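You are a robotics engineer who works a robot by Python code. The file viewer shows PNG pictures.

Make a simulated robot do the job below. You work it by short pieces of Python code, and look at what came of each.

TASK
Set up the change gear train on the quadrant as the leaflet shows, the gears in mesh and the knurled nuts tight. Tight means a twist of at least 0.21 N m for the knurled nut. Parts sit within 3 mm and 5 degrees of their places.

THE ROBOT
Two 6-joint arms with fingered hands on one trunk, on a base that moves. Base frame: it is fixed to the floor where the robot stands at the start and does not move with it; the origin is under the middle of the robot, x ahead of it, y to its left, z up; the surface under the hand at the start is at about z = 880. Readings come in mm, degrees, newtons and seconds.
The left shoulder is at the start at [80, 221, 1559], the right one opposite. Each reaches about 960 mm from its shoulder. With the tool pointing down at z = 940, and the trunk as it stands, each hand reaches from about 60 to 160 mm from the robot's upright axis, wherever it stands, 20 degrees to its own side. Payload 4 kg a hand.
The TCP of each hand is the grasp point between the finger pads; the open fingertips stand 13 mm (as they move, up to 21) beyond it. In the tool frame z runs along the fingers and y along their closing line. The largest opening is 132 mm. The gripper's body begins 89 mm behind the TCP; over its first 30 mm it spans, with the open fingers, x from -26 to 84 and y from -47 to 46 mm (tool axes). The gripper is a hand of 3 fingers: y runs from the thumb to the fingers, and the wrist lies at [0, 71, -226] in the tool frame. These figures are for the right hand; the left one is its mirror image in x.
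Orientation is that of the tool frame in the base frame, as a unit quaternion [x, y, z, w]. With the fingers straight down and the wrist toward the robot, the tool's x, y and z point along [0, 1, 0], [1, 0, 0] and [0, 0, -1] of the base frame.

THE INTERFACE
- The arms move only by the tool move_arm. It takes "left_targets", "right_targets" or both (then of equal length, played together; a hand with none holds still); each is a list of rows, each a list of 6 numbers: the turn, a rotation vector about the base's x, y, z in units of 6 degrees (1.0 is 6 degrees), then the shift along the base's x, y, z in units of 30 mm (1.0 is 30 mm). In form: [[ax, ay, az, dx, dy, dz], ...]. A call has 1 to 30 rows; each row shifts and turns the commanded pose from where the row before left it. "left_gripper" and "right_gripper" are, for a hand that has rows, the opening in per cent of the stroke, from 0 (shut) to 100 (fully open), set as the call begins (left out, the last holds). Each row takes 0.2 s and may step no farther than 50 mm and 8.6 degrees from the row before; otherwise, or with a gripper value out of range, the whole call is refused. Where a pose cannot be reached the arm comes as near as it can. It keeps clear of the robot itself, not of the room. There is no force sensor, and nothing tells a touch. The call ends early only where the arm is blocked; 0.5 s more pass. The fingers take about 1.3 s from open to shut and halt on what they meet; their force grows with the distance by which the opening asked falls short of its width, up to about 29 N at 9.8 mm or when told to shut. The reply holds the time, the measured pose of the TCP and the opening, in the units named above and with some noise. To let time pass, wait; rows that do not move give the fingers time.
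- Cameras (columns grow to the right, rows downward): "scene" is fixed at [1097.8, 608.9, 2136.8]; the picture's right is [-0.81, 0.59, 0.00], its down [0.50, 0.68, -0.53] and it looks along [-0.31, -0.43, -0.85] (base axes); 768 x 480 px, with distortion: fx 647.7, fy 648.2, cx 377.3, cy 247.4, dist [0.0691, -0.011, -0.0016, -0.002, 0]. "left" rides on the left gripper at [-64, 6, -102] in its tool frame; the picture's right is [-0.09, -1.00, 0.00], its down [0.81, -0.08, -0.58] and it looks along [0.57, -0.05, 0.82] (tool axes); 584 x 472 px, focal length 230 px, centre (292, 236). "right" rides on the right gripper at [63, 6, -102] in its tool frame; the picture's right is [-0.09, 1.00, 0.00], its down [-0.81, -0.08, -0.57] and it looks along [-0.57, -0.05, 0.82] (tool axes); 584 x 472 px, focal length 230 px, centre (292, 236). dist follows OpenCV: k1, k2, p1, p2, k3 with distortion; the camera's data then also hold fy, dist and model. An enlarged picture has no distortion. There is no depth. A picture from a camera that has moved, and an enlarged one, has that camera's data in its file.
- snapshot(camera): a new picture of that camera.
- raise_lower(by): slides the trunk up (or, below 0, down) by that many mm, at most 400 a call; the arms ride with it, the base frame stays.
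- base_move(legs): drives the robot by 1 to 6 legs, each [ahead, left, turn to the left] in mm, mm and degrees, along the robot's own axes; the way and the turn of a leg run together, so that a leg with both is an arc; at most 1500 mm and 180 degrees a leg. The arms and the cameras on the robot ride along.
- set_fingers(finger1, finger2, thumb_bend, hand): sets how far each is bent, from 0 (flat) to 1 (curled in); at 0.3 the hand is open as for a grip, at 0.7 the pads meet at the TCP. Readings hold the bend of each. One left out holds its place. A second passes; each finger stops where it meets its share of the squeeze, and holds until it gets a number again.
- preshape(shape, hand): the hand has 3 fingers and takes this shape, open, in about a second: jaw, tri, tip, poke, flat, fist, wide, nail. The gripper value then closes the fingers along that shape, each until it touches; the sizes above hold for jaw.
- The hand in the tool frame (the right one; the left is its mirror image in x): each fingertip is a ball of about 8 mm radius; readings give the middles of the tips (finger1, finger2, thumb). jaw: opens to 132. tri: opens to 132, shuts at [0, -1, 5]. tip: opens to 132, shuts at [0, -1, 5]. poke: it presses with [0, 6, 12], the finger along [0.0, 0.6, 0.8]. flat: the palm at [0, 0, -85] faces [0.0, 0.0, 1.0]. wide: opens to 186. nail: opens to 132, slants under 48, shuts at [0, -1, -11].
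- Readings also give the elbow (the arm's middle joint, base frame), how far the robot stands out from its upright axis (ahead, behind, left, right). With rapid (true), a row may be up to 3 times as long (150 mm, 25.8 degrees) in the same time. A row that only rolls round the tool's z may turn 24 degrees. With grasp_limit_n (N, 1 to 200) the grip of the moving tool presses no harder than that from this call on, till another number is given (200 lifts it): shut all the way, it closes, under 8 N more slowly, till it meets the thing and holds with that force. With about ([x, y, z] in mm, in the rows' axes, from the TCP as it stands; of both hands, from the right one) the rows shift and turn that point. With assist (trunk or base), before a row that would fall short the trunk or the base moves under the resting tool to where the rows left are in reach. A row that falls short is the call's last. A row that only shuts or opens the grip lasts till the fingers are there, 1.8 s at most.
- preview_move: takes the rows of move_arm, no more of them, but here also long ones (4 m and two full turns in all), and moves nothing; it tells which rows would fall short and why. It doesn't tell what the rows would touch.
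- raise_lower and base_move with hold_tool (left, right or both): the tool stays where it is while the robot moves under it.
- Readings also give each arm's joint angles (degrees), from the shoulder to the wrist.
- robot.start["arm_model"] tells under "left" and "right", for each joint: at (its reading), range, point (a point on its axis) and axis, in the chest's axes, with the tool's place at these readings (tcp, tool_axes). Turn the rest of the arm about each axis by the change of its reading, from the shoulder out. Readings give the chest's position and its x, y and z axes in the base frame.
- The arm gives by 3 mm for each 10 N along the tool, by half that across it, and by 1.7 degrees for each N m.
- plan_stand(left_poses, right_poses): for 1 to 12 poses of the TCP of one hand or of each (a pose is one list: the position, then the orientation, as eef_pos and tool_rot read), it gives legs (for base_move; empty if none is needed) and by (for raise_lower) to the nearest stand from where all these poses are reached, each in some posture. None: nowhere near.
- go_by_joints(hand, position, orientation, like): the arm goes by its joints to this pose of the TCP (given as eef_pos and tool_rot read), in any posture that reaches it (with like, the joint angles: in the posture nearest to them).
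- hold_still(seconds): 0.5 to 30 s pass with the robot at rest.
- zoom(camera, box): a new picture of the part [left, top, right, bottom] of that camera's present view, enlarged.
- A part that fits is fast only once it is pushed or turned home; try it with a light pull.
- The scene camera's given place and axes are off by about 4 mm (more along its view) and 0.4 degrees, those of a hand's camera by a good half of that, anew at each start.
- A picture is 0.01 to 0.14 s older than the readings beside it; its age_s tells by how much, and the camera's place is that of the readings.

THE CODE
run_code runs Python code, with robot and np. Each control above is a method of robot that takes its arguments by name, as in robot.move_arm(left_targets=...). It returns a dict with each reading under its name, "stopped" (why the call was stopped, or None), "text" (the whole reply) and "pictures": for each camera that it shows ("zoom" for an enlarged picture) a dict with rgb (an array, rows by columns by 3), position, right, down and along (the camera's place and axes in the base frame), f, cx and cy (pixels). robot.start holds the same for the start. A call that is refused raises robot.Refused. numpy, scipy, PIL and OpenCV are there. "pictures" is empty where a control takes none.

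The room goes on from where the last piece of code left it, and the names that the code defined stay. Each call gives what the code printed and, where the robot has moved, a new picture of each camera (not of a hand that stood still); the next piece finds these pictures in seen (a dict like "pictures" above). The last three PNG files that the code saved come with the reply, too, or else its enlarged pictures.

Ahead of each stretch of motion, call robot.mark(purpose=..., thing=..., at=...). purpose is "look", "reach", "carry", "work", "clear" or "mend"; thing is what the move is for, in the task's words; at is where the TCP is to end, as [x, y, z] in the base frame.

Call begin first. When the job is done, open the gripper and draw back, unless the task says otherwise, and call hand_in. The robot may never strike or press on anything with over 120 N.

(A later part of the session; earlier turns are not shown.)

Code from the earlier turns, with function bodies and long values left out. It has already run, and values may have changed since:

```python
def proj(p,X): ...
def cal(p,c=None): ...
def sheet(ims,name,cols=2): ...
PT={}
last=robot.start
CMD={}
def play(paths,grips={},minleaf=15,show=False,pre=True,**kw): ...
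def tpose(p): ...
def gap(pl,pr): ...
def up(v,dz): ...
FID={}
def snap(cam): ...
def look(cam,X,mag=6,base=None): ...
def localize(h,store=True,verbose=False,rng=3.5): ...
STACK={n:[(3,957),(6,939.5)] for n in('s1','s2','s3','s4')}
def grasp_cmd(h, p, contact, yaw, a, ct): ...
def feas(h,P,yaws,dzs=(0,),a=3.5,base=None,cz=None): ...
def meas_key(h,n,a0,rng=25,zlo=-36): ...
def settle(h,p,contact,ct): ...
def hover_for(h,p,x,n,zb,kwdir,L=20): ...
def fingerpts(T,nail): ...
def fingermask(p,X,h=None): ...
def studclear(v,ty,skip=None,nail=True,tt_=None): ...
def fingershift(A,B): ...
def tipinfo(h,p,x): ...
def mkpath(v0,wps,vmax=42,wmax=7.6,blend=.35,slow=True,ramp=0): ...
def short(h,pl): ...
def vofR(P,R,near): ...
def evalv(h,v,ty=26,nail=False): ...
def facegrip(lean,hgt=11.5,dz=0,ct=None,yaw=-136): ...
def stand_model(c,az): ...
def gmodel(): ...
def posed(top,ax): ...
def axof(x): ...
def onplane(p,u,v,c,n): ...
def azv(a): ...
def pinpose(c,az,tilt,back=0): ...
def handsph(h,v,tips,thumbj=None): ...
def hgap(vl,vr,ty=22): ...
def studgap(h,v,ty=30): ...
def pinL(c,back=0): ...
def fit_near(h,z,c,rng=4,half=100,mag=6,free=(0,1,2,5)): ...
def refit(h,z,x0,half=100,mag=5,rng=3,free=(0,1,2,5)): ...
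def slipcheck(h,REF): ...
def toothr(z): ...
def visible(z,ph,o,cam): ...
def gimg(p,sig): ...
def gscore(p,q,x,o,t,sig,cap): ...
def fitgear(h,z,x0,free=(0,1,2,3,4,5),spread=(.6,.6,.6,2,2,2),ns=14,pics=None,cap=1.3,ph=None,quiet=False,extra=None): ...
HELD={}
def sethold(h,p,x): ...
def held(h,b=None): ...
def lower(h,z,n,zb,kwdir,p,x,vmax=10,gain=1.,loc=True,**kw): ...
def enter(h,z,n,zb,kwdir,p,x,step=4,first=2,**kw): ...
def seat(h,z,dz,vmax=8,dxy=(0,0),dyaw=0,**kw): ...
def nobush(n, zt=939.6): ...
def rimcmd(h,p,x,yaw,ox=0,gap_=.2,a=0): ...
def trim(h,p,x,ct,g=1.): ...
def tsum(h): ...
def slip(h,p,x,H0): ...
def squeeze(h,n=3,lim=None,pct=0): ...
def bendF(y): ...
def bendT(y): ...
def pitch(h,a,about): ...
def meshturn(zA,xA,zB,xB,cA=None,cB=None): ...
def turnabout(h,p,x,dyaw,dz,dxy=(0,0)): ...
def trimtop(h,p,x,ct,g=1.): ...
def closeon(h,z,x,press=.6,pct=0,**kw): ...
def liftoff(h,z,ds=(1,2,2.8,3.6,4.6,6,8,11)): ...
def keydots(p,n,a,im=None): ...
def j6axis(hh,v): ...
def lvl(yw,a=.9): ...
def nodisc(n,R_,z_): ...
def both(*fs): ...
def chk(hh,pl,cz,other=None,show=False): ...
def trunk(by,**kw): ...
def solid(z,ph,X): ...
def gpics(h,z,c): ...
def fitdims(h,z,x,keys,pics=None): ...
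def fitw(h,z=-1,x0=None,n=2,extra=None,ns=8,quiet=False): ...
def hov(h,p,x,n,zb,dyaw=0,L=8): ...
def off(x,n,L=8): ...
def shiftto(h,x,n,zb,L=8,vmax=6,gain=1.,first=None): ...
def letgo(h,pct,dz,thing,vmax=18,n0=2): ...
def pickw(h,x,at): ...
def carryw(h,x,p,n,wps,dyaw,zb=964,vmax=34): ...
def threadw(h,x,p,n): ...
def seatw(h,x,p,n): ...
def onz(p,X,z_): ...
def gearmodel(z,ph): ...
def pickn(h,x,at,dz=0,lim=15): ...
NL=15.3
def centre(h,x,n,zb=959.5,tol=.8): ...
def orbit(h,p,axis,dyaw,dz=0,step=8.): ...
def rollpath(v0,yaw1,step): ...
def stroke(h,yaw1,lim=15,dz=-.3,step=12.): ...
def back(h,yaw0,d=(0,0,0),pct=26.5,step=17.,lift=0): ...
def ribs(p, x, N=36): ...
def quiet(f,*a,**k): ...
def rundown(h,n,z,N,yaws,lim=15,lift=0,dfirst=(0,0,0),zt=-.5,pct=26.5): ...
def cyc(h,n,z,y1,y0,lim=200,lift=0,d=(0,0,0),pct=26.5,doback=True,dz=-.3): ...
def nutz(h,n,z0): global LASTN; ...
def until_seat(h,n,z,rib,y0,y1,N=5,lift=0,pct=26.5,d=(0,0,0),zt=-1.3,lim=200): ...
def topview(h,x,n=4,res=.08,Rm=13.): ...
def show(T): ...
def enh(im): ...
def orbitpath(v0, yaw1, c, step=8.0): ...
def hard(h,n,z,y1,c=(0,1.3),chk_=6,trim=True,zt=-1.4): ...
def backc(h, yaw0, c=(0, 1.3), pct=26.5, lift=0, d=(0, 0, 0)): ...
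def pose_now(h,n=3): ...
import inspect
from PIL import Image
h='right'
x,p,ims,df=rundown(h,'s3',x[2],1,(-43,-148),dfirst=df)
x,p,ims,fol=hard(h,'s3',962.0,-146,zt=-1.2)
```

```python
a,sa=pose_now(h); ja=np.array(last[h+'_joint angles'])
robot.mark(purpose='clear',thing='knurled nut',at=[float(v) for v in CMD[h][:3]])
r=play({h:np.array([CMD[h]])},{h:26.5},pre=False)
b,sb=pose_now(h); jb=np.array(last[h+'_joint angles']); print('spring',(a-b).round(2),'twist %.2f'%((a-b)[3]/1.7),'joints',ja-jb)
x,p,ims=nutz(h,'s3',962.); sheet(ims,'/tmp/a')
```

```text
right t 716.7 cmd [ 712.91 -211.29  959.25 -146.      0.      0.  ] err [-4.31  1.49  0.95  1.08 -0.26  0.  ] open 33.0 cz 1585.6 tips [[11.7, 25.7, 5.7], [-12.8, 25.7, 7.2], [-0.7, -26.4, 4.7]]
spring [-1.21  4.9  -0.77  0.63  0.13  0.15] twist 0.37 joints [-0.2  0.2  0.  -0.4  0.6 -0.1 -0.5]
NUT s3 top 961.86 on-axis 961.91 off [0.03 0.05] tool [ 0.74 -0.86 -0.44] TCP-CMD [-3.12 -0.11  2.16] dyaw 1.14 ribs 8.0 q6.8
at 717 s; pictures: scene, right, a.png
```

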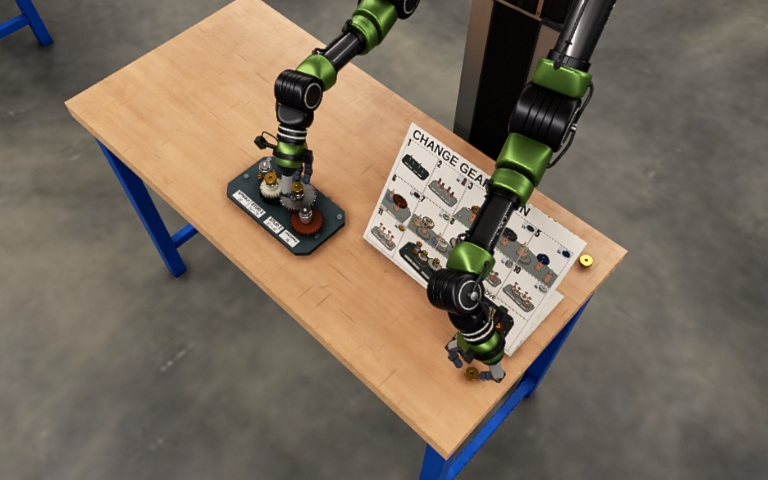

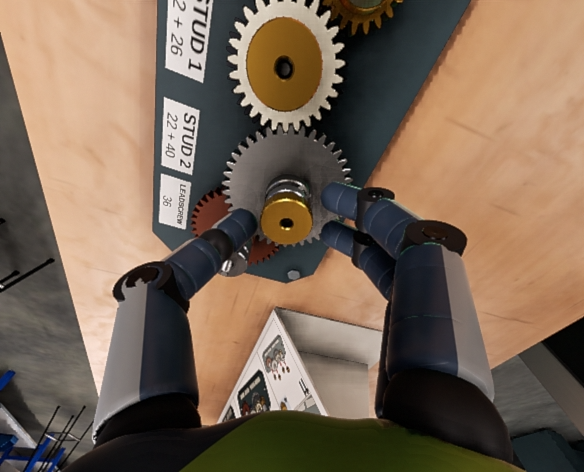

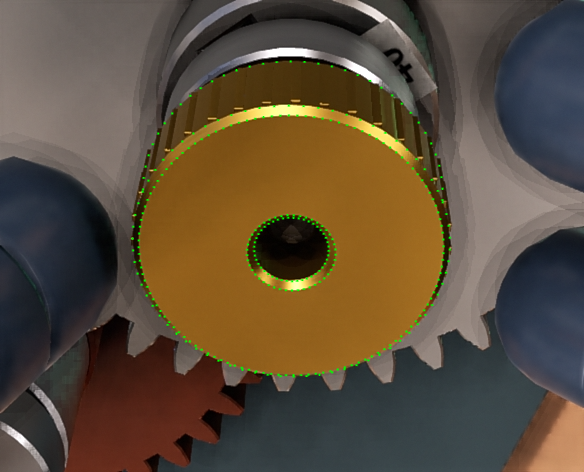

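```python
STACK['s3'].append((14,962.))
h='left'
x,p,ims=fitgear(h,-2,np.r_[659.6,342.1,895.3,0,0,0],free=(0,1,2),spread=(1.5,1.5,1,0,0,0),ns=8)
print(onz(p,x[:3],895.5))
vg=grasp_cmd(h,p,onz(p,x[:3],895.5),-77,0,[-.2,2.0,-.2]); print(vg); xn=x
cz=last['chest position'][2]
feas('left',[*PT['s4'][:2],979],range(-95,-200,-8),a=0)
feas('left',[*PT['s4'][:2],964],range(-95,-200,-8),a=0)
for park in [(700,-440,1000,-120),(705,-385,1000,-110),(710,-360,1000,-110),(710,-380,1000,-90)]:
    vr=np.r_[park,0,0]
    print(park,chk('right',[vr],cz)[0],gap([np.r_[PT['s4'][:2],970,y,0,0] for y in (-110,-130,-160,-185)],[vr]))
chk('left',[vg],cz,show=True)
```

```text
gear -2 top [660.4  342.66 894.66] tilt [0. 0.] kw 0.00 bottom [660.4  342.66 874.66] score 0.95 alts [(np.float64(0.953), 0.0), (np.float64(0.953), 0.0), (np.float64(0.953), 0.0)]
   tool top [-2.14 -0.93 34.75] axis [0.02 0.08] kw-yaw 77.21 TCP [662.67 342.28 929.41]
[660.04 342.52 895.5 ]
[654.12 343.74 897.89 -77.     0.     0.  ]
z+0  -95:m14/l117 -103:m27/l88 -111:m31/l73 -119:m34/l63 -127:m37/l55 -135:m41/l47 -143:m46/l42 -151:m50/l38 -159:m48/l35 -167:m39/l33 -175:m29/l32 -183:m18/l31 -191:m6/l30 -199:m-5/l28
z+0  -95:-- -103:m14/l107 -111:m27/l78 -119:m34/l64 -127:m40/l53 -135:m44/l45 -143:m48/l38 -151:m51/l34 -159:m50/l31 -167:m40/l29 -175:m30/l28 -183:m19/l26 -191:m7/l25 -199:m-5/l24
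(700, -440, 1000, -120) (25, 284, None, [34.0, 2.0, 97.0, 39.0, -90.0, 104.0]) [115, 127, 158, 180]
(705, -385, 1000, -110) (24, 272, None, [27.0, 2.0, 97.0, 40.0, -91.0, 102.0]) [63, 76, 107, 122]
(710, -360, 1000, -110) (26, 264, None, [23.0, 2.0, 96.0, 39.0, -89.0, 105.0]) [41, 54, 86, 98]
(710, -380, 1000, -90) (12, 270, None, [26.0, 7.0, 91.0, 41.0, -103.0, 87.0]) [59, 72, 104, 115]
[654. 344. 898. -77.] (29, 37, None, [9.0, 35.0, 31.0, -45.0, -65.0, -82.0])
at 717 s; pictures: 3787_zoom.png
```

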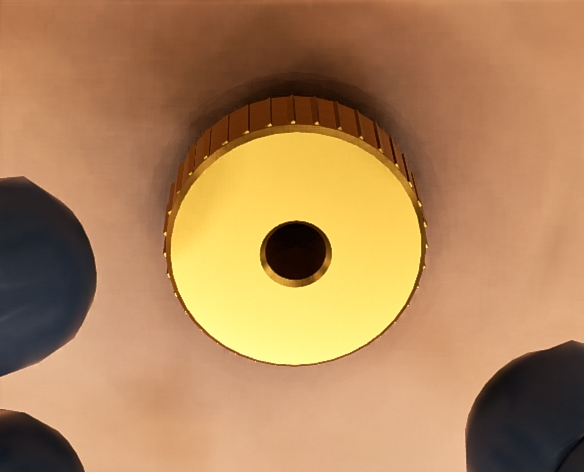

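```python
PARK=np.array([705,-395,1000,-110,0,0.])
pr=mkpath(CMD['right'],[up(CMD['right'],36),np.r_[711,-250,1003,-138,0,0],PARK])
vg[2]-=.6
pl=mkpath(CMD['left'],[up(vg,14),vg],vmax=9,slow=False)
print(len(pr),len(pl),[studclear(v,26,nail=False) for v in pr[:5]]); print([o[0] for o in chk('right',pr,cz)])
robot.mark(purpose='reach',thing='knurled nut',at=[float(a) for a in vg[:3]])
r=play({'left':pl,'right':pr},minleaf=10)
h='left'
x,p,ims=fitgear(h,-2,xn,free=(0,1,2),spread=(1.5,1.5,1,0,0,0),ns=8); tipinfo(h,p,x)
sheet(ims,'/tmp/a')
```

```text
7 4 [{'s1': 72.8, 's2': 35.9, 's3': 9.8, 's4': 31.3}, {'s1': 61.7, 's2': 36.8, 's3': 25.8, 's4': 61.2}, {'s1': 43.1, 's2': 27.6, 's3': 38.2, 's4': 89.0}, {'s1': 40.8, 's2': 28.0, 's3': 62.8, 's4': 114.4}, {'s1': 30.8, 's2': 46.4, 's3': 87.3, 's4': 143.3}]
[10, 20, 34, 40, 33, 26, 23]
left t 719.6 cmd [654.12 343.74 897.29 -77.     0.     0.  ] err [ 0.98  1.26 -1.49 -0.14  0.1   0.13] open 35.4 cz 1584.3 tips [[-12.6, 25.0, 4.8], [12.2, 25.3, 5.3], [0.5, -26.2, 3.8]]
right t 719.6 cmd [ 705. -395. 1000. -110.    0.    0.] err [-1.6   2.    3.3   0.89  0.09 -0.13] open 33.2 cz 1584.3 tips [[11.7, 25.7, 5.7], [-11.5, 24.8, 4.8], [-0.7, -26.4, 4.7]]
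gear -2 top [660.1  342.49 895.28] tilt [0. 0.] kw 0.00 bottom [660.1  342.49 875.28] score 0.97 alts [(np.float64(0.966), 0.0), (np.float64(0.966), 0.0), (np.float64(0.966), 0.0)]
   tool top [1.35 3.27 1.14] axis [-0.07  0.  ] kw-yaw 77.13 TCP [658.06 345.37 896.42]
tips below top [3.6 4.2 2.7] radius [25.8 24.6 29.5]
at 720 s; pictures: scene, right, left, a.png
```

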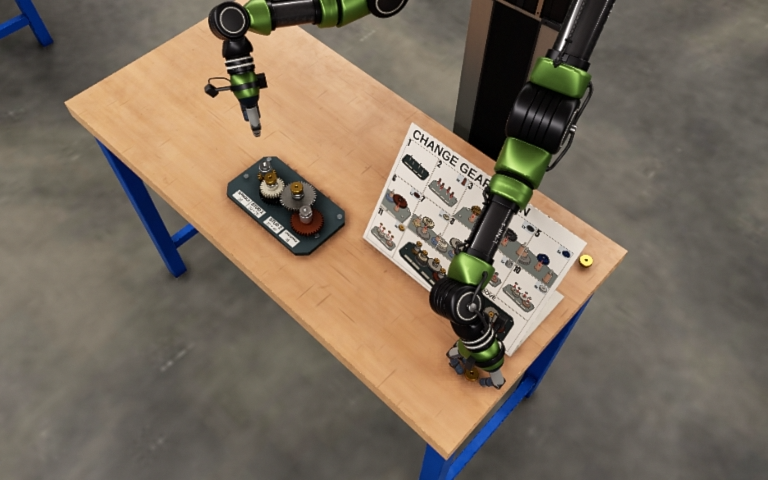

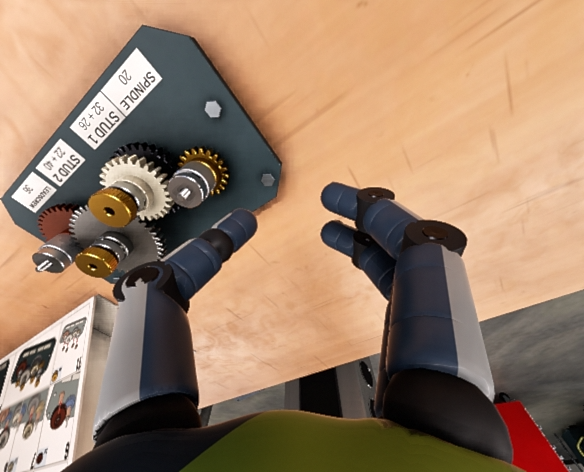

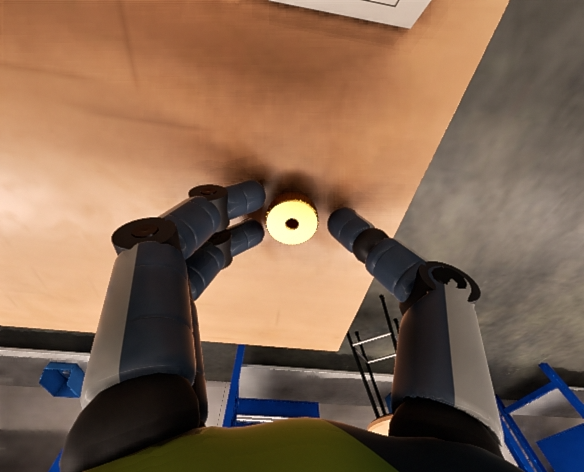

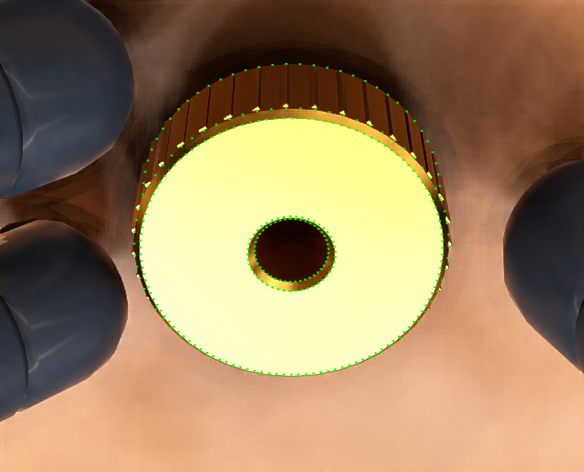

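```python
def pickn2(h,p,x,at,ct=(0,2.2,-.3),lim=15,gain=.8):
    P,R=tpose(p); d=(x[:3]-(P+R@np.array(ct,float)))*gain; print('trim',d.round(2))
    v=CMD[h]+np.r_[d,0,0,0]; r=play({h:np.array([v]*4)},{h:0},pre=False,grasp_limit_n=lim); print(tsum(h))
    x,p,ims=fitgear(h,-2,x,ns=12,free=(0,1,2,3,4),spread=(1.5,1.5,1,3,3,0)); tipinfo(h,p,x); sethold(h,p,x); H0=HELD[h]
    if not 17<last[h+'_opening']<25: print('odd opening'); return x,p,ims
    robot.mark(purpose='carry',thing='knurled nut',at=[float(a) for a in at])
    r=play({h:np.array([up(CMD[h],d) for d in (2,6,12,20)])},pre=False,minleaf=10)
    x,p,i2=fitgear(h,-2,held(h),ns=16,free=(0,1,2,3,4),spread=(1,1,3,4,4,0)); tipinfo(h,p,x); slip(h,p,x,H0); return x,p,ims+i2
x,p,ims=pickn2('left',p,x,[*PT['s4'][:2],966]); sheet(ims,'/tmp/a')
```

```text
trim [ 1.25 -0.59 -1.16]
left t 721.1 cmd [655.37 343.15 896.14 -77.     0.     0.  ] err [ 4.73  0.35 -2.64 -0.14  0.1   0.13] open 22.1 cz 1584.3 tips [[-11.9, 18.2, 5.2], [11.9, 17.7, 4.5], [0.0, -19.4, 2.9]]
37.3
gear -2 top [658.85 340.97 894.9 ] tilt [0.22 0.95] kw 0.00 bottom [658.52 341.05 874.9 ] score 0.96 alts [(np.float64(0.957), 0.1), (np.float64(0.957), 0.1), (np.float64(0.95), 0.7)]
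   tool top [ 0.34  2.43 -1.22] axis [0.86 0.46] kw-yaw 77.19 TCP [657.98 343.27 893.68]
tips below top [6.5 5.4 4.3] radius [19.9 19.2 21.8]
left t 723.2 cmd [655.37 343.15 916.14 -77.     0.     0.  ] err [ 1.33 -0.15 -0.94 -0.14  0.1   0.13] open 21.7 cz 1584.3 tips [[-12.4, 17.3, 5.6], [11.3, 16.1, 5.6], [-0.2, -18.2, 2.9]]
gear -2 top [657.82 341.   916.58] tilt [1.41 2.26] kw 0.01 bottom [657.03 341.49 896.6 ] score 0.98 alts [(np.float64(0.976), 0.0), (np.float64(0.976), 0.0), (np.float64(0.976), 0.1)]
   tool top [ 0.28  2.57 -1.5 ] axis [1.87 1.88] kw-yaw 77.19 TCP [656.97 343.44 915.08]
tips below top [7.  6.3 5.1] radius [19.5 17.8 20.6]
slip [-0.05  0.13 -0.28] [ 1.42 -1.01  0.01] sum 34.9 21.7
at 723 s; pictures: scene, left, a.png
```

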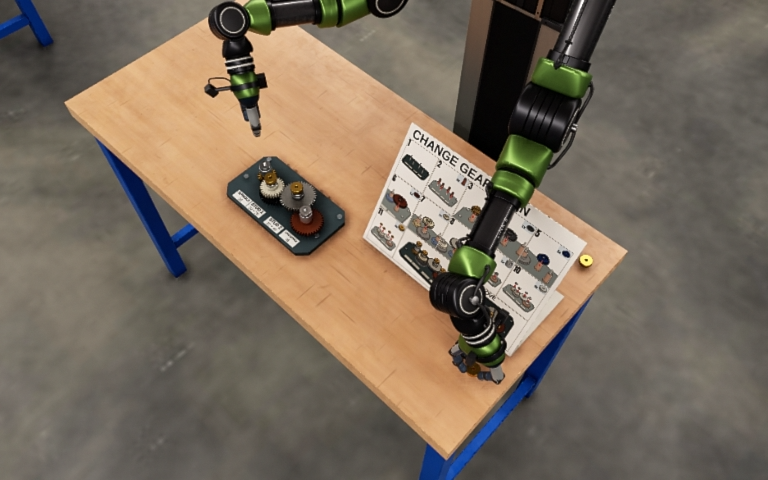

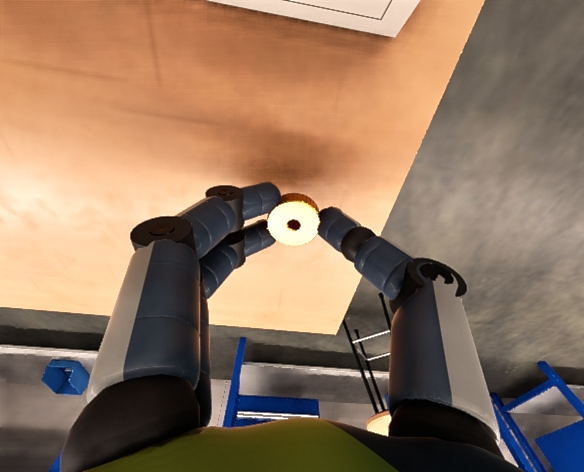

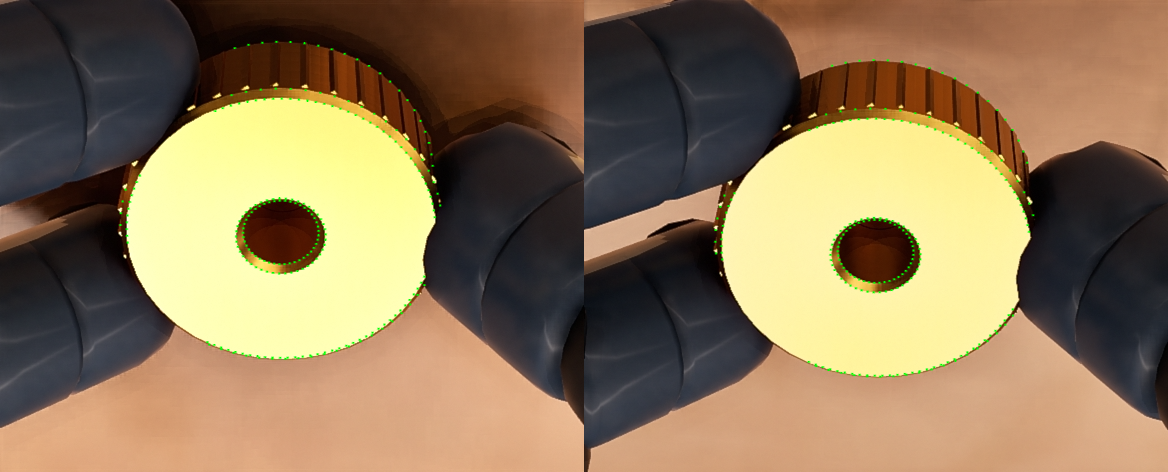

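```python
h='left'; sethold(h,p,x); H0=HELD[h]
vh=hov(h,p,x,'s4',963.5,-109+77,L=NL)+[-1.5,-1.2,0,0,0,0]; print(vh)
pl=mkpath(CMD[h],[(662,340,962,-75),(720,265,990,-72),(750,100,1005,-83),(748,-70,1008,-103),np.r_[vh[:2]+[2,10],1001,vh[3:]],vh],ramp=1)
o=chk(h,pl,cz,other=CMD['right']); print(len(pl),[(a[0],a[1],a[2]) for a in o])
assert min(a[0] for a in o)>8 and min(a[1] for a in o)>20 and min(a[2] for a in o)>50
robot.mark(purpose='carry',thing='knurled nut',at=[*map(float,PT['s4'][:2]),966.])
r=play({h:pl}); localize(h); x,p,ims=fitw(h,-2); slip(h,p,x,H0); off(x,'s4',NL); sethold(h,p,x); sheet(ims,'/tmp/a')
```

```text
[ 723.62 -154.48  978.26 -109.     -2.39   -1.16]
15 [(42, 32, 377), (35, 39, 375), (32, 51, 371), (29, 62, 364), (27, 61, 352), (25, 59, 340), (24, 60, 328), (23, 60, 316), (23, 60, 284), (23, 59, 244), (24, 61, 205), (25, 65, 168), (26, 63, 134), (27, 62, 102), (30, 63, 86)]
left t 727.7 cmd [ 723.62 -154.48  978.26 -109.     -2.39   -1.16] err [ 3.48  1.28 -2.26 -0.23 -0.    0.06] open 21.8 cz 1584.9 tips [[-12.4, 17.3, 5.6], [11.3, 16.1, 5.6], [-0.2, -18.2, 2.9]]
localize left n 2 dv [ 0.4   0.3  -0.6  -0.01 -0.01  0.04] px {'l4a': 0.4, 'bolt': 0.2}
gear -2 top [ 727.91 -155.84  978.04] tilt [-0.76 -1.16] kw -31.89 bottom [ 728.32 -156.11  958.05] score 0.98 alts [(np.float64(0.978), 0.1), (np.float64(0.976), 0.3), (np.float64(0.975), 0.2)]
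   tool top [ 0.47  2.37 -1.35] axis [0.51 1.6 ] kw-yaw 77.19 TCP [ 728.27 -153.51  976.6 ]
slip [ 0.18 -0.2   0.15] [-0.29  1.35  0.04] sum 34.9 21.8
bottom offset [ 2.1 -0.6] z 962.8 tilt [-0.76 -1.15]
at 728 s; pictures: scene, left, a.png
```

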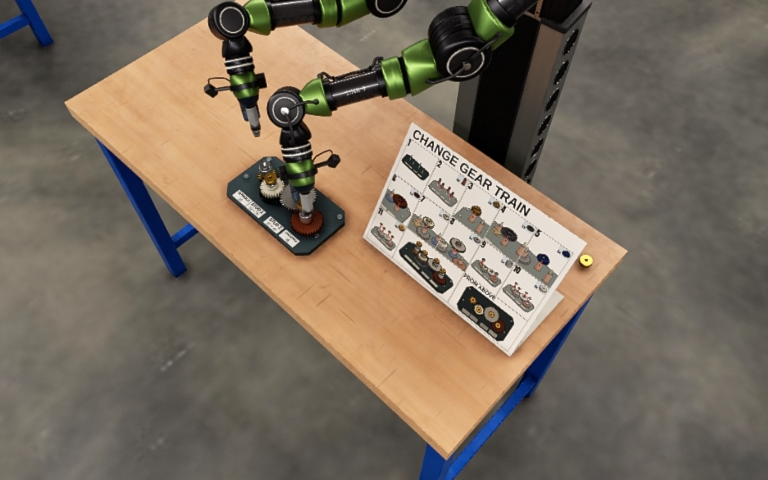

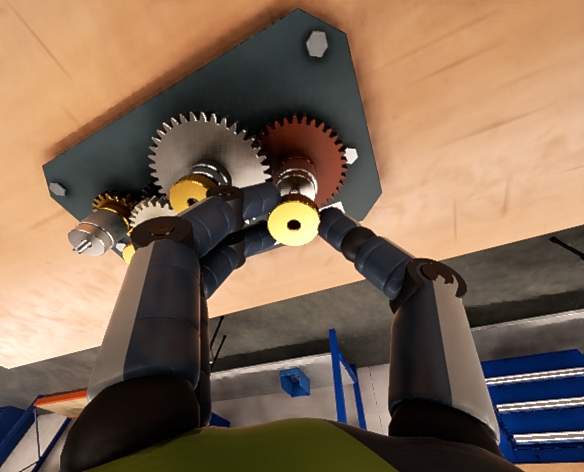

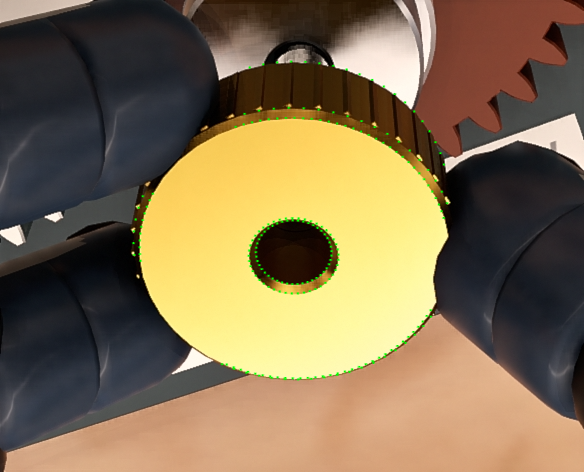

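```python
print(list(FID)); localize(h,verbose=True)
b=snap(h); z1=look(h,PT['bolt3']); z2=look(h,PT['bolt2']); z3=look(h,np.r_[PT['s4'][:2],947])
from PIL import ImageDraw
def mk(z,pts):
    im=Image.fromarray(z['rgb']); d=ImageDraw.Draw(im)
    for X in pts:
        u,v=proj(cal(z),np.array(X)); d.ellipse([u-1.5,v-1.5,u+1.5,v+1.5],fill=(0,255,0))
    return np.array(im)
circ=lambda c,r,z,n=48:[np.r_[c[0]+r*np.cos(a),c[1]+r*np.sin(a),z] for a in np.linspace(0,2*np.pi,n)]
sheet([mk(z1,[PT['bolt3']]),mk(z2,[PT['bolt2']]),mk(z3,circ(PT['s4'],3,947)+circ(PT['s4'],12,947))],'/tmp/a')
```

```text
['l0a', 'l1a', 'l1b', 'l2a', 'l2b', 'l2c', 'l2d', 'l4c', 'l4d', 'l4a', 'l4b', 'bolt', 'bolt2', 'bolt3', 'bolt4']
l0a [-170.32  929.1     0.  ] 0 9 0 False
l1a [ 3.56 -3.4   0.  ] 0.36 0.44 0.2 False
l1b [0.35 3.56 0.  ] 0.21 0.5 0.1 False
l2a [ 1.84 -1.72  0.  ] 0.39 0.53 0.2 False
l2b [ 2.39 -2.11  0.  ] 0.32 0.62 0.3 False
l2c [-311.75  -58.93    0.  ] 0 9 0 False
l2d [-3.5  -3.25  0.  ] 0 9 0 False
l4c [314114.36  56726.65      0.  ] 0 9 0 False
l4d [-3.5   1.75  0.  ] 0 9 0 False
l4a [-0.48 -0.5   0.  ] 1.0 0.24 4.5 True
l4b [-3.13 -0.93  0.  ] 0.25 0.17 0.1 False
bolt [0.02 0.27 0.  ] 0.83 0.22 2.6 True
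bolt2 [-0.5  -0.82  0.  ] 0.44 0.21 2.6 False
bolt3 [-0.2  -0.73  0.  ] 0.53 0.33 2.9 False
bolt4 [-0.29  0.7   0.  ] 0.44 0.3 1.6 False
localize left n 2 dv [ 0.39  0.3  -0.6  -0.01 -0.01  0.04] px {'l4a': 0.4, 'bolt': 0.2}
at 728 s; pictures: a.png
```

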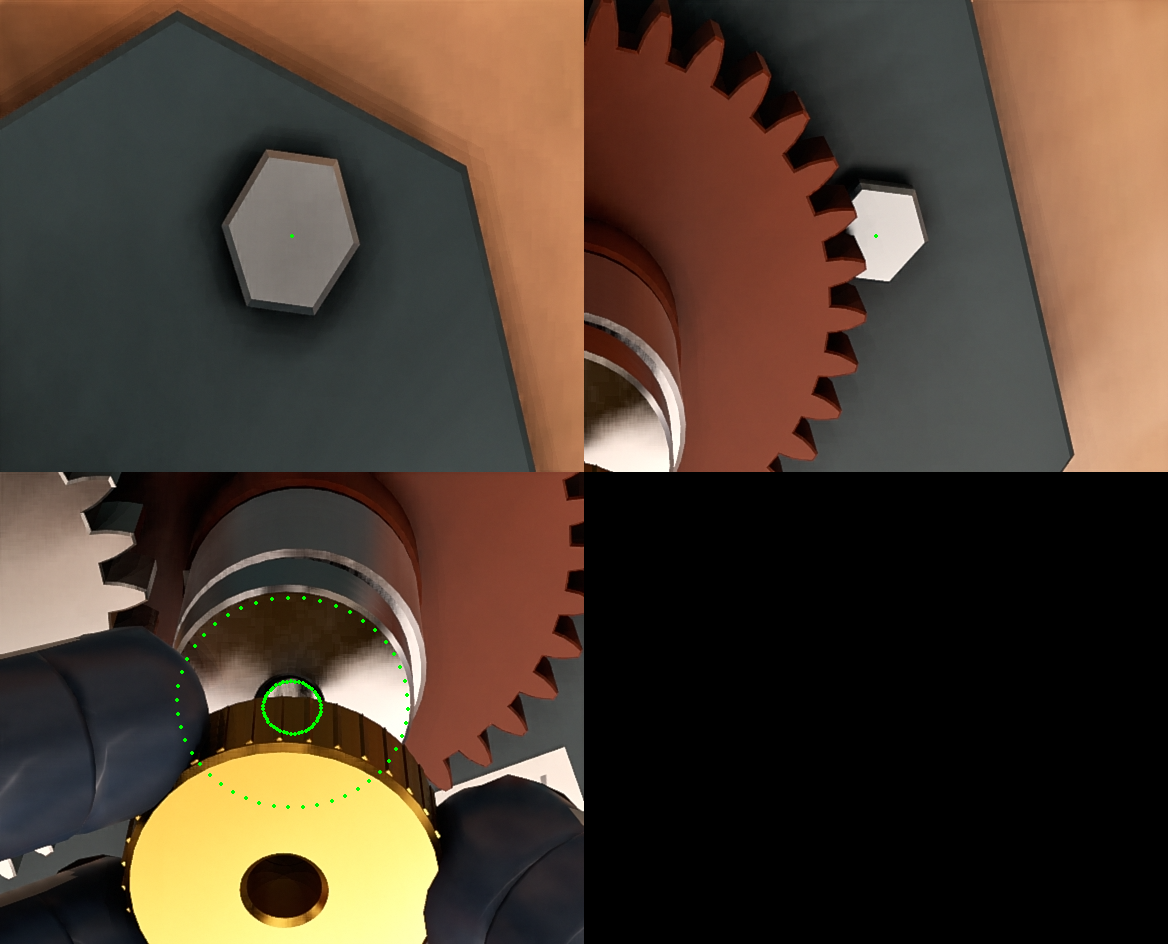

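```python
x,p,ims=fitw(h,-2); b=off(x,'s4',NL)
v=hov(h,p,x,'s4',959.6,0,L=NL); v[:2]+=(b[:2]-PT['s4'][:2])*.15; print(v-CMD[h])
r=play({h:mkpath(CMD[h],[v],vmax=3,slow=False)},pre=False); localize(h); x,p,ims=fitw(h,-2); off(x,'s4',NL); sethold(h,p,x); sheet(ims,'/tmp/a')
```

```text
Traceback (most recent call last):
  File "code276", line 4, in fitw
    x,p,ims=fitgear(h,z,held(h) if x0 is None else x0,ns=ns,free=(0,1,2,3,4),spread=(.7,.7,1,2.5,2.5,0),extra=extra,quiet=quiet or i>0); xs.append(x)
            ~~~~~~~^^^^^^^^^^^^^^^^^^^^^^^^^^^^^^^^^^^^^^^^^^^^^^^^^^^^^^^^^^^^^^^^^^^^^^^^^^^^^^^^^^^^^^^^^^^^^^^^^^^^^^^^^^^^^^^^^^^^
  File "code138", line 37, in fitgear
    x0=np.array(x0,float); pics=pics or gpics(h,z,x0[:3]); ph=(TPH[z] if z else 0) if ph is None else ph; o,t=gearmodel(z,ph); free=list(free); sc=np.array([1,1,1,3,3,3.])[free]
                                                                                                              ~~~~~~~~~^^^^^^
  File "code299", line 3, in gearmodel
    if z==-2: d=ND; return cat(ring(d['R']-d['c'],0,3),ring(d['R'],-d['c'],5),ring(d['R'],-d['H']+d['c'],5),ring(d['b']+d['c'],0,8),ring(d['b'],-d['c'],8))
                           ~~~^^^^^^^^^^^^^^^^^^^^^^^^^^^^^^^^^^^^^^^^^^^^^^^^^^^^^^^^^^^^^^^^^^^^^^^^^^^^^^^^^^^^^^^^^^^^^^^^^^^^^^^^^^^^^^^^^^^^^^^^^^^^^
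  File "code80", line 40, in cat
    def cat(*L): return np.concatenate([l[0] for l in L]),np.concatenate([l[1] for l in L])
                        ~~~~~~~~~~~~~~^^^^^^^^^^^^^^^^^^^
ValueError: all the input array dimensions except for the concatenation axis must match exactly, but along dimension 1, the array at index 0 has size 122 and the array at index 1 has size 74
at 728 s; pictures: 3837_zoom.png
```

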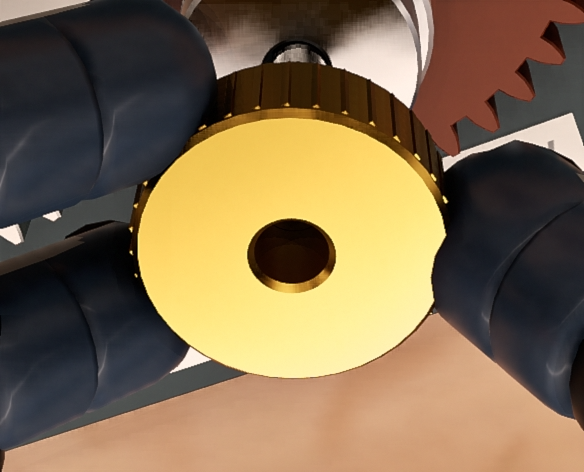

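```python
import linecache,re
def circ(c,r,ang,Rm=None):
    a=np.radians(ang); d=np.c_[r*np.cos(a),r*np.sin(a),0*a]
    return np.array(c,float)+(d if Rm is None else d@Rm.T)
import dis,types
mine=set('a b sa sb ja jb z1 z2 z3 o d v t3 pr pl cz vg xn pn PARK Pa P0 v0 v1 c nm r L k i l mk il xl p_l fol df park vr x2 i0 i1'.split())
def gl(co):
    s={i.argval for i in dis.get_instructions(co) if i.opname=='LOAD_GLOBAL'}
    for c_ in co.co_consts:
        if isinstance(c_,types.CodeType): s|=gl(c_)
    return s
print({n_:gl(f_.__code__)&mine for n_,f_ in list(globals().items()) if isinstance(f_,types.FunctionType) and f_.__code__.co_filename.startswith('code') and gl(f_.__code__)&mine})
x,p,ims=fitw(h,-2); b=off(x,'s4',NL)
v=hov(h,p,x,'s4',959.6,0,L=NL); v[:2]+=(b[:2]-PT['s4'][:2])*.15; print(v-CMD[h]); assert np.abs(v-CMD[h]).max()<5
r=play({h:mkpath(CMD[h],[v],vmax=3,slow=False)},pre=False); localize(h); x,p,ims=fitw(h,-2); off(x,'s4',NL); sethold(h,p,x); sheet(ims,'/tmp/a')
```

```text
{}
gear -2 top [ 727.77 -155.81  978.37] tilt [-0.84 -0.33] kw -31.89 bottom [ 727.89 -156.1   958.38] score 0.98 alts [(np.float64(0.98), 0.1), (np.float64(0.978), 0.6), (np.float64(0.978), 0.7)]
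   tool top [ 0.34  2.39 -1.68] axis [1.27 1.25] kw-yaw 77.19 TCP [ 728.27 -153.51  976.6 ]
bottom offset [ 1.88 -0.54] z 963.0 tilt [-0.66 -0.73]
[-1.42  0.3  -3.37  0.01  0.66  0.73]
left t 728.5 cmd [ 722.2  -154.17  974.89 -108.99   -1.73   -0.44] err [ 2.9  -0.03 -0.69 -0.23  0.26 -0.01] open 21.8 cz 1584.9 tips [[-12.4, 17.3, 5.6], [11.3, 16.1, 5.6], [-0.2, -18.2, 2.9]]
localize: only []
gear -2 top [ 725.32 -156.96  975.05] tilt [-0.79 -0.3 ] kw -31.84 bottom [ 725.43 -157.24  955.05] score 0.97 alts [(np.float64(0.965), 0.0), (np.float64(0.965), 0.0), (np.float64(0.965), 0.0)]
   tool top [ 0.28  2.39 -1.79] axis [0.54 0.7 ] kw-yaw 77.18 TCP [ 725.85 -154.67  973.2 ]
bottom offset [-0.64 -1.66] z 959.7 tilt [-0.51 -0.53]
at 729 s; pictures: scene, left, a.png
```

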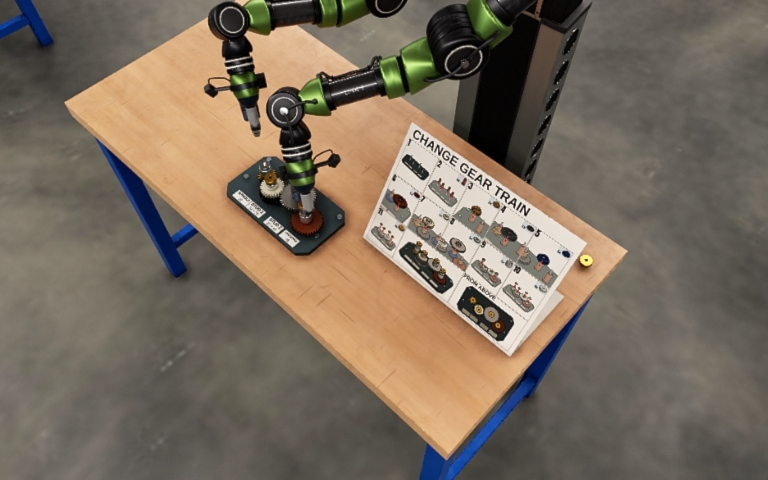

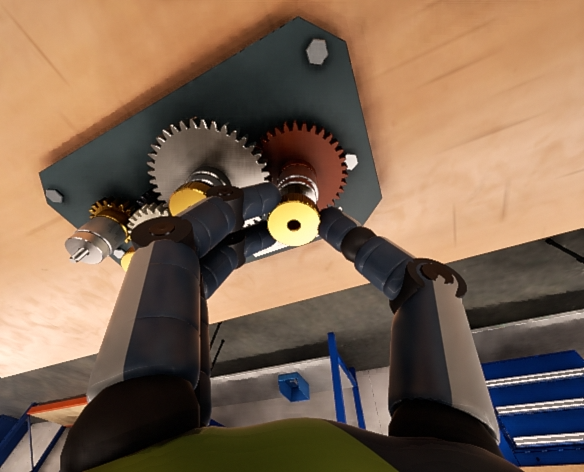

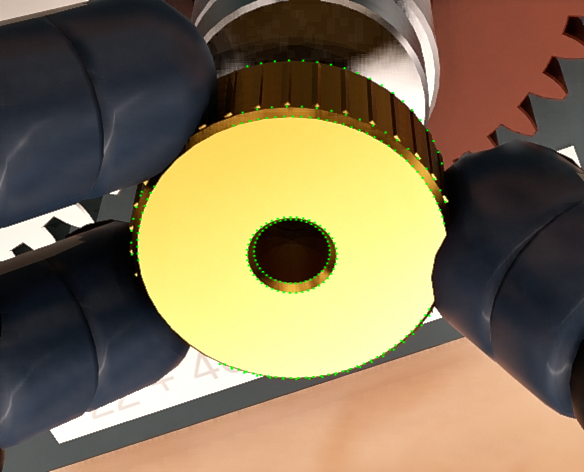

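```python
src=inspect.getsource(localize).replace('def localize(','def localize2(').replace("good=fr>.8 and g>(1.2 if n[0]=='l' else .5)","good=(fr>.8 and g>1.2) if n[0]=='l' else (fr>.4 and g>1.5 and n!='bolt4')").replace('store=True','store=False')
exec(src)
localize2(h,verbose=True)
def dots(z,pts):
    im=Image.fromarray(z['rgb']); dd=ImageDraw.Draw(im)
    for X in pts:
        u_,v_=proj(cal(z),np.array(X)); dd.ellipse([u_-1,v_-1,u_+1,v_+1],fill=(0,255,0))
    return np.array(im)
zs=[dots(look(h,PT[n_]),PT[n_]+FID[n_][0]) for n_ in ('bolt3','bolt2','bolt')]
zs.append(dots(look(h,np.r_[PT['s4'][:2],940]),np.r_[circ([*PT['s4'][:2],918.6],14,np.arange(0,360,6)),circ([*PT['s4'][:2],947],12.5,np.arange(0,360,6))]))
x,p,ims=fitw(h,-2); off(x,'s4',NL)
sheet(zs,'/tmp/a')
```

```text
l0a [-2.21 -0.91  0.  ] 0 9 0 False
l1a [-1.23  0.06  0.  ] 0.54 0.35 0.9 False
l1b [ 0.29 -1.57  0.  ] 0.25 0.42 0.1 False
l2a [ 3.23 -3.53  0.  ] 0.36 0.2 0.2 False
l2b [ 0.54 -0.8   0.  ] 0.68 0.18 4.2 False
l2c [-329.87  -60.01    0.  ] 0 9 0 False
l2d [ 14544.97 -80864.55      0.  ] 0 9 0 False
l4c [-3.5 -3.5  0. ] 0 9 0 False
l4d [  23778.76 -131983.26       0.  ] 0 9 0 False
l4a [ 0.36 -0.79  0.  ] 0.39 0.39 1.2 False
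l4b [2.55 3.39 0.  ] 0.29 0.46 0.2 False
bolt [ 0.71 -0.77  0.  ] 0.81 0.27 2.7 True
bolt2 [ 0.12 -1.38  0.  ] 0.42 0.2 2.5 True
bolt3 [ 0.29 -0.83  0.  ] 0.5 0.36 2.7 True
bolt4 [ 0.7  -0.45  0.  ] 0.53 0.4 2.6 False
localize left n 3 dv [ 0.64 -0.29 -0.41  0.02 -0.03  0.08] px {'bolt': 0.5, 'bolt2': 5.0, 'bolt3': 0.4}
gear -2 top [ 725.18 -156.33  974.71] tilt [-0.11 -0.66] kw -31.93 bottom [ 725.41 -156.36  954.72] score 0.98 alts [(np.float64(0.97), 0.2), (np.float64(0.97), 0.2), (np.float64(0.97), 0.2)]
   tool top [ 0.49  2.36 -1.33] axis [0.4  1.43] kw-yaw 77.18 TCP [ 725.5  -153.97  973.32]
Traceback (most recent call last):
  File "code353", line 11, in <module>
    x,p,ims=fitw(h,-2); off(x,'s4',NL)
            ~~~~^^^^^^
  File "code276", line 4, in fitw
    x,p,ims=fitgear(h,z,held(h) if x0 is None else x0,ns=ns,free=(0,1,2,3,4),spread=(.7,.7,1,2.5,2.5,0),extra=extra,quiet=quiet or i>0); xs.append(x)
            ~~~~~~~^^^^^^^^^^^^^^^^^^^^^^^^^^^^^^^^^^^^^^^^^^^^^^^^^^^^^^^^^^^^^^^^^^^^^^^^^^^^^^^^^^^^^^^^^^^^^^^^^^^^^^^^^^^^^^^^^^^^
  File "code138", line 58, in fitgear
    return x,p,[dots(pp['rgb'].copy(),pp,x[:3]+o_@poseR(x).T,(0,255,0),8) for pp,q,o_,t_ in S]
                ~~~~^^^^^^^^^^^^^^^^^^^^^^^^^^^^^^^^^^^^^^^^^^^^^^^^^^^^^
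TypeError: dots() takes 2 positional arguments but 5 were given
at 729 s; pictures: 3875_zoom.png, 3877_zoom.png, 3880_zoom.png
```

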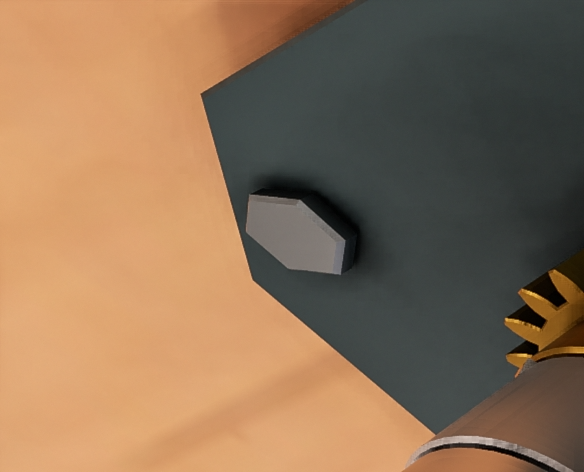

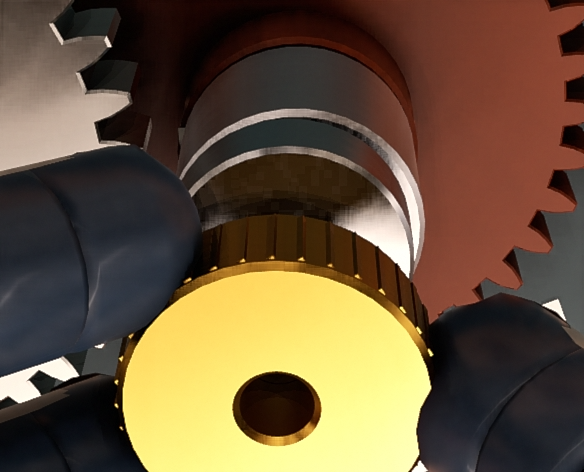

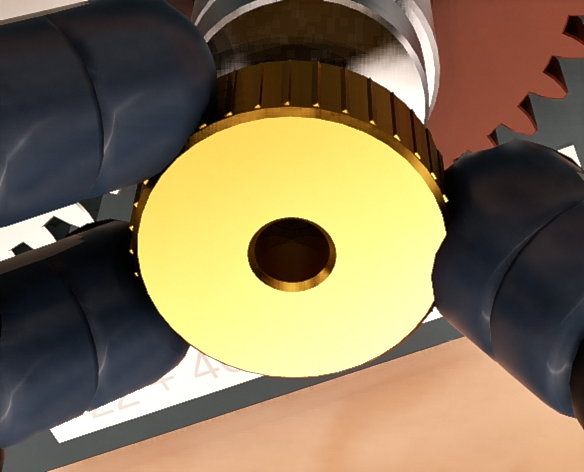

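```python
import ast
def restore(name,before):
    best=None
    for key in sorted([q for q in linecache.cache if q.startswith('code') and q[4:].isdigit()],key=lambda s:int(s[4:])):
        if int(key[4:])>=before: continue
        txt=''.join(linecache.cache[key][2])
        try: tree=ast.parse(txt)
        except Exception: continue
        for node in tree.body:
            if isinstance(node,ast.FunctionDef) and node.name==name: best=(key,ast.get_source_segment(txt,node))
    print(best); exec(best[1],globals())
restore('dots',349)
# were any other names of older functions reused in this stretch?
old=set()
for key in [q for q in linecache.cache if q.startswith('code') and q[4:].isdigit() and int(q[4:])<330]:
    try: old|={n_.name for n_ in ast.parse(''.join(linecache.cache[key][2])).body if isinstance(n_,ast.FunctionDef)}
    except Exception: pass
print('no longer functions:',[n_ for n_ in old if not callable(globals().get(n_))], 'reused:',old&{'gl','restore','mk','pickn2','localize2'})
x,p,ims=fitw(h,-2); off(x,'s4',NL); sethold(h,p,x)
sheet(zs,'/tmp/a')
```

```text
('code79', 'def dots(im,p,X,col=(255,255,0),s=10):\n    for u,v in proj(cal(p),X):\n        if abs(u)<5000 and abs(v)<5000: cv2.circle(im,(int(u*16),int(v*16)),s,col,-1,cv2.LINE_AA,4)\n    return im')
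no longer functions: [] reused: set()
gear -2 top [ 725.02 -156.28  975.07] tilt [-0.37 -0.74] kw -31.93 bottom [ 725.28 -156.4   955.07] score 0.97 alts [(np.float64(0.971), 0.0), (np.float64(0.971), 0.0), (np.float64(0.964), 1.2)]
   tool top [ 0.33  2.38 -1.69] axis [0.24 1.21] kw-yaw 77.18 TCP [ 725.5  -153.97  973.32]
bottom offset [-0.83 -0.93] z 959.6 tilt [-0.23 -0.7 ]
at 729 s; pictures: a.png
```

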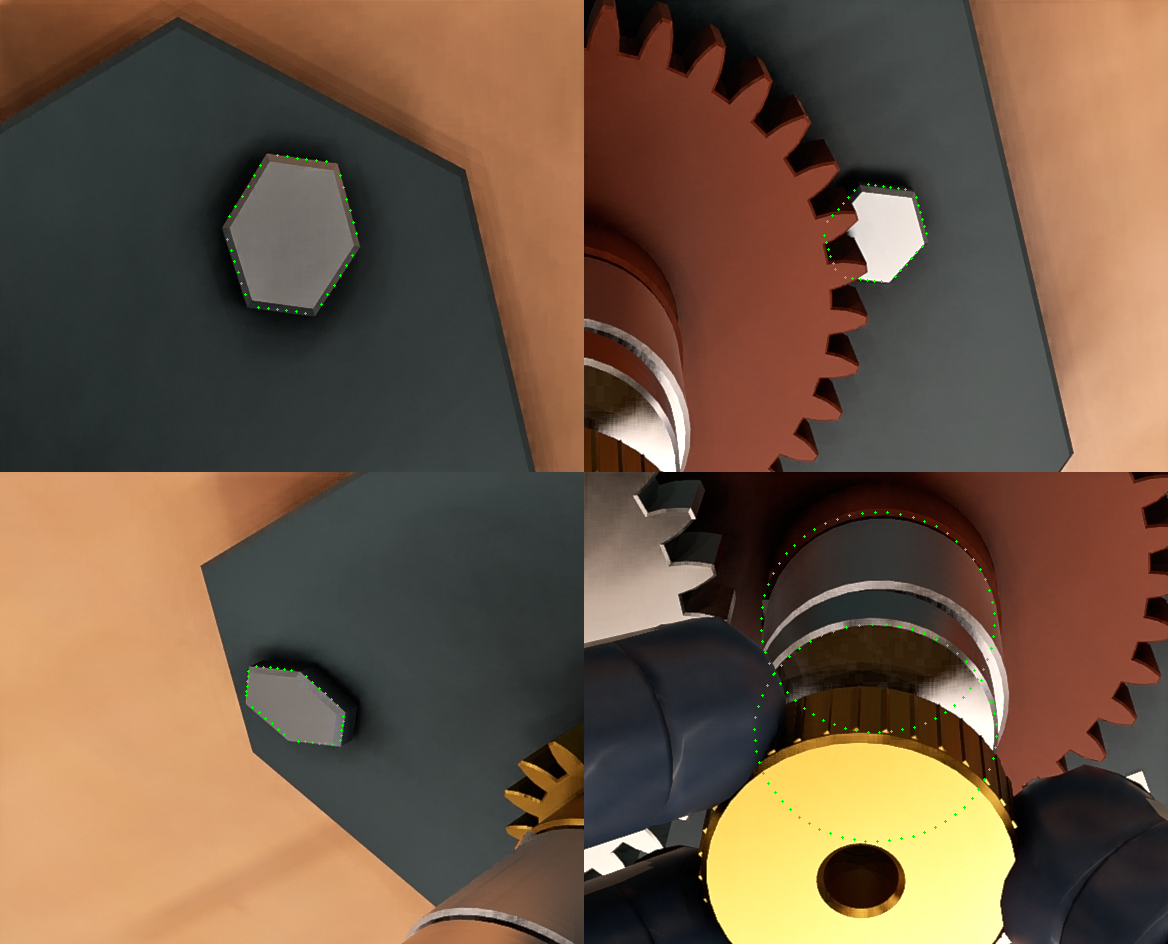

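```python
r=play({h:np.array([CMD[h]+[.5,.8,-1.0,0,0,0]])},pre=False); localize2(h); x,p,ims=fitw(h,-2); b=off(x,'s4',NL); sethold(h,p,x)
if np.linalg.norm(b[:2]-PT['s4'][:2])<.75:
    v0=CMD[h].copy(); dz_=b[2]-954.3
    r=play({h:np.array([up(v0,-dz_*f) for f in (.3,.65,1)])},pre=False); localize2(h); x,p,ims=fitw(h,-2); b=off(x,'s4',NL); sethold(h,p,x)
sheet(ims,'/tmp/a')
```

```text
left t 729.1 cmd [ 722.7  -153.37  973.89 -108.99   -1.73   -0.44] err [ 3.3  -0.43  0.21 -0.23  0.26 -0.01] open 21.8 cz 1584.9 tips [[-12.4, 17.3, 5.6], [11.3, 16.1, 5.6], [-0.2, -18.2, 2.9]]
localize left n 3 dv [ 0.31  0.79 -0.15 -0.02  0.06  0.01] px {'bolt': 0.2, 'bolt2': 2.6, 'bolt3': 0.8}
gear -2 top [ 725.29 -155.21  974.45] tilt [ 0.05 -0.71] kw -31.96 bottom [ 725.54 -155.19  954.45] score 0.98 alts [(np.float64(0.974), 0.3), (np.float64(0.974), 0.3), (np.float64(0.974), 0.3)]
   tool top [ 0.51  2.37 -1.32] axis [0.42 1.64] kw-yaw 77.18 TCP [ 725.6  -152.84  973.06]
bottom offset [-0.64  0.24] z 959.2 tilt [ 0.05 -0.71]
left t 730.2 cmd [ 722.7  -153.37  969.03 -108.99   -1.73   -0.44] err [ 2.    1.67  1.27 -0.23  0.15  0.01] open 22.5 cz 1585.0 tips [[-11.9, 16.9, 4.3], [11.3, 16.1, 5.6], [-0.2, -18.2, 2.9]]
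localize left n 3 dv [ 0.19  0.34 -0.61 -0.01 -0.    0.03] px {'bolt': 0.3, 'bolt2': 1.8, 'bolt3': 0.6}
gear -2 top [ 725.33 -154.74  970.78] tilt [-0.83 -2.2 ] kw -31.94 bottom [ 726.1  -155.03  950.79] score 0.98 alts [(np.float64(0.976), 0.1), (np.float64(0.976), 0.2), (np.float64(0.969), 0.6)]
   tool top [ 0.28  2.38 -1.92] axis [-1.26  1.35] kw-yaw 77.18 TCP [ 725.87 -152.46  968.79]
bottom offset [-0.2   0.47] z 955.5 tilt [-0.86 -2.19]
at 730 s; pictures: scene, left, a.png
```

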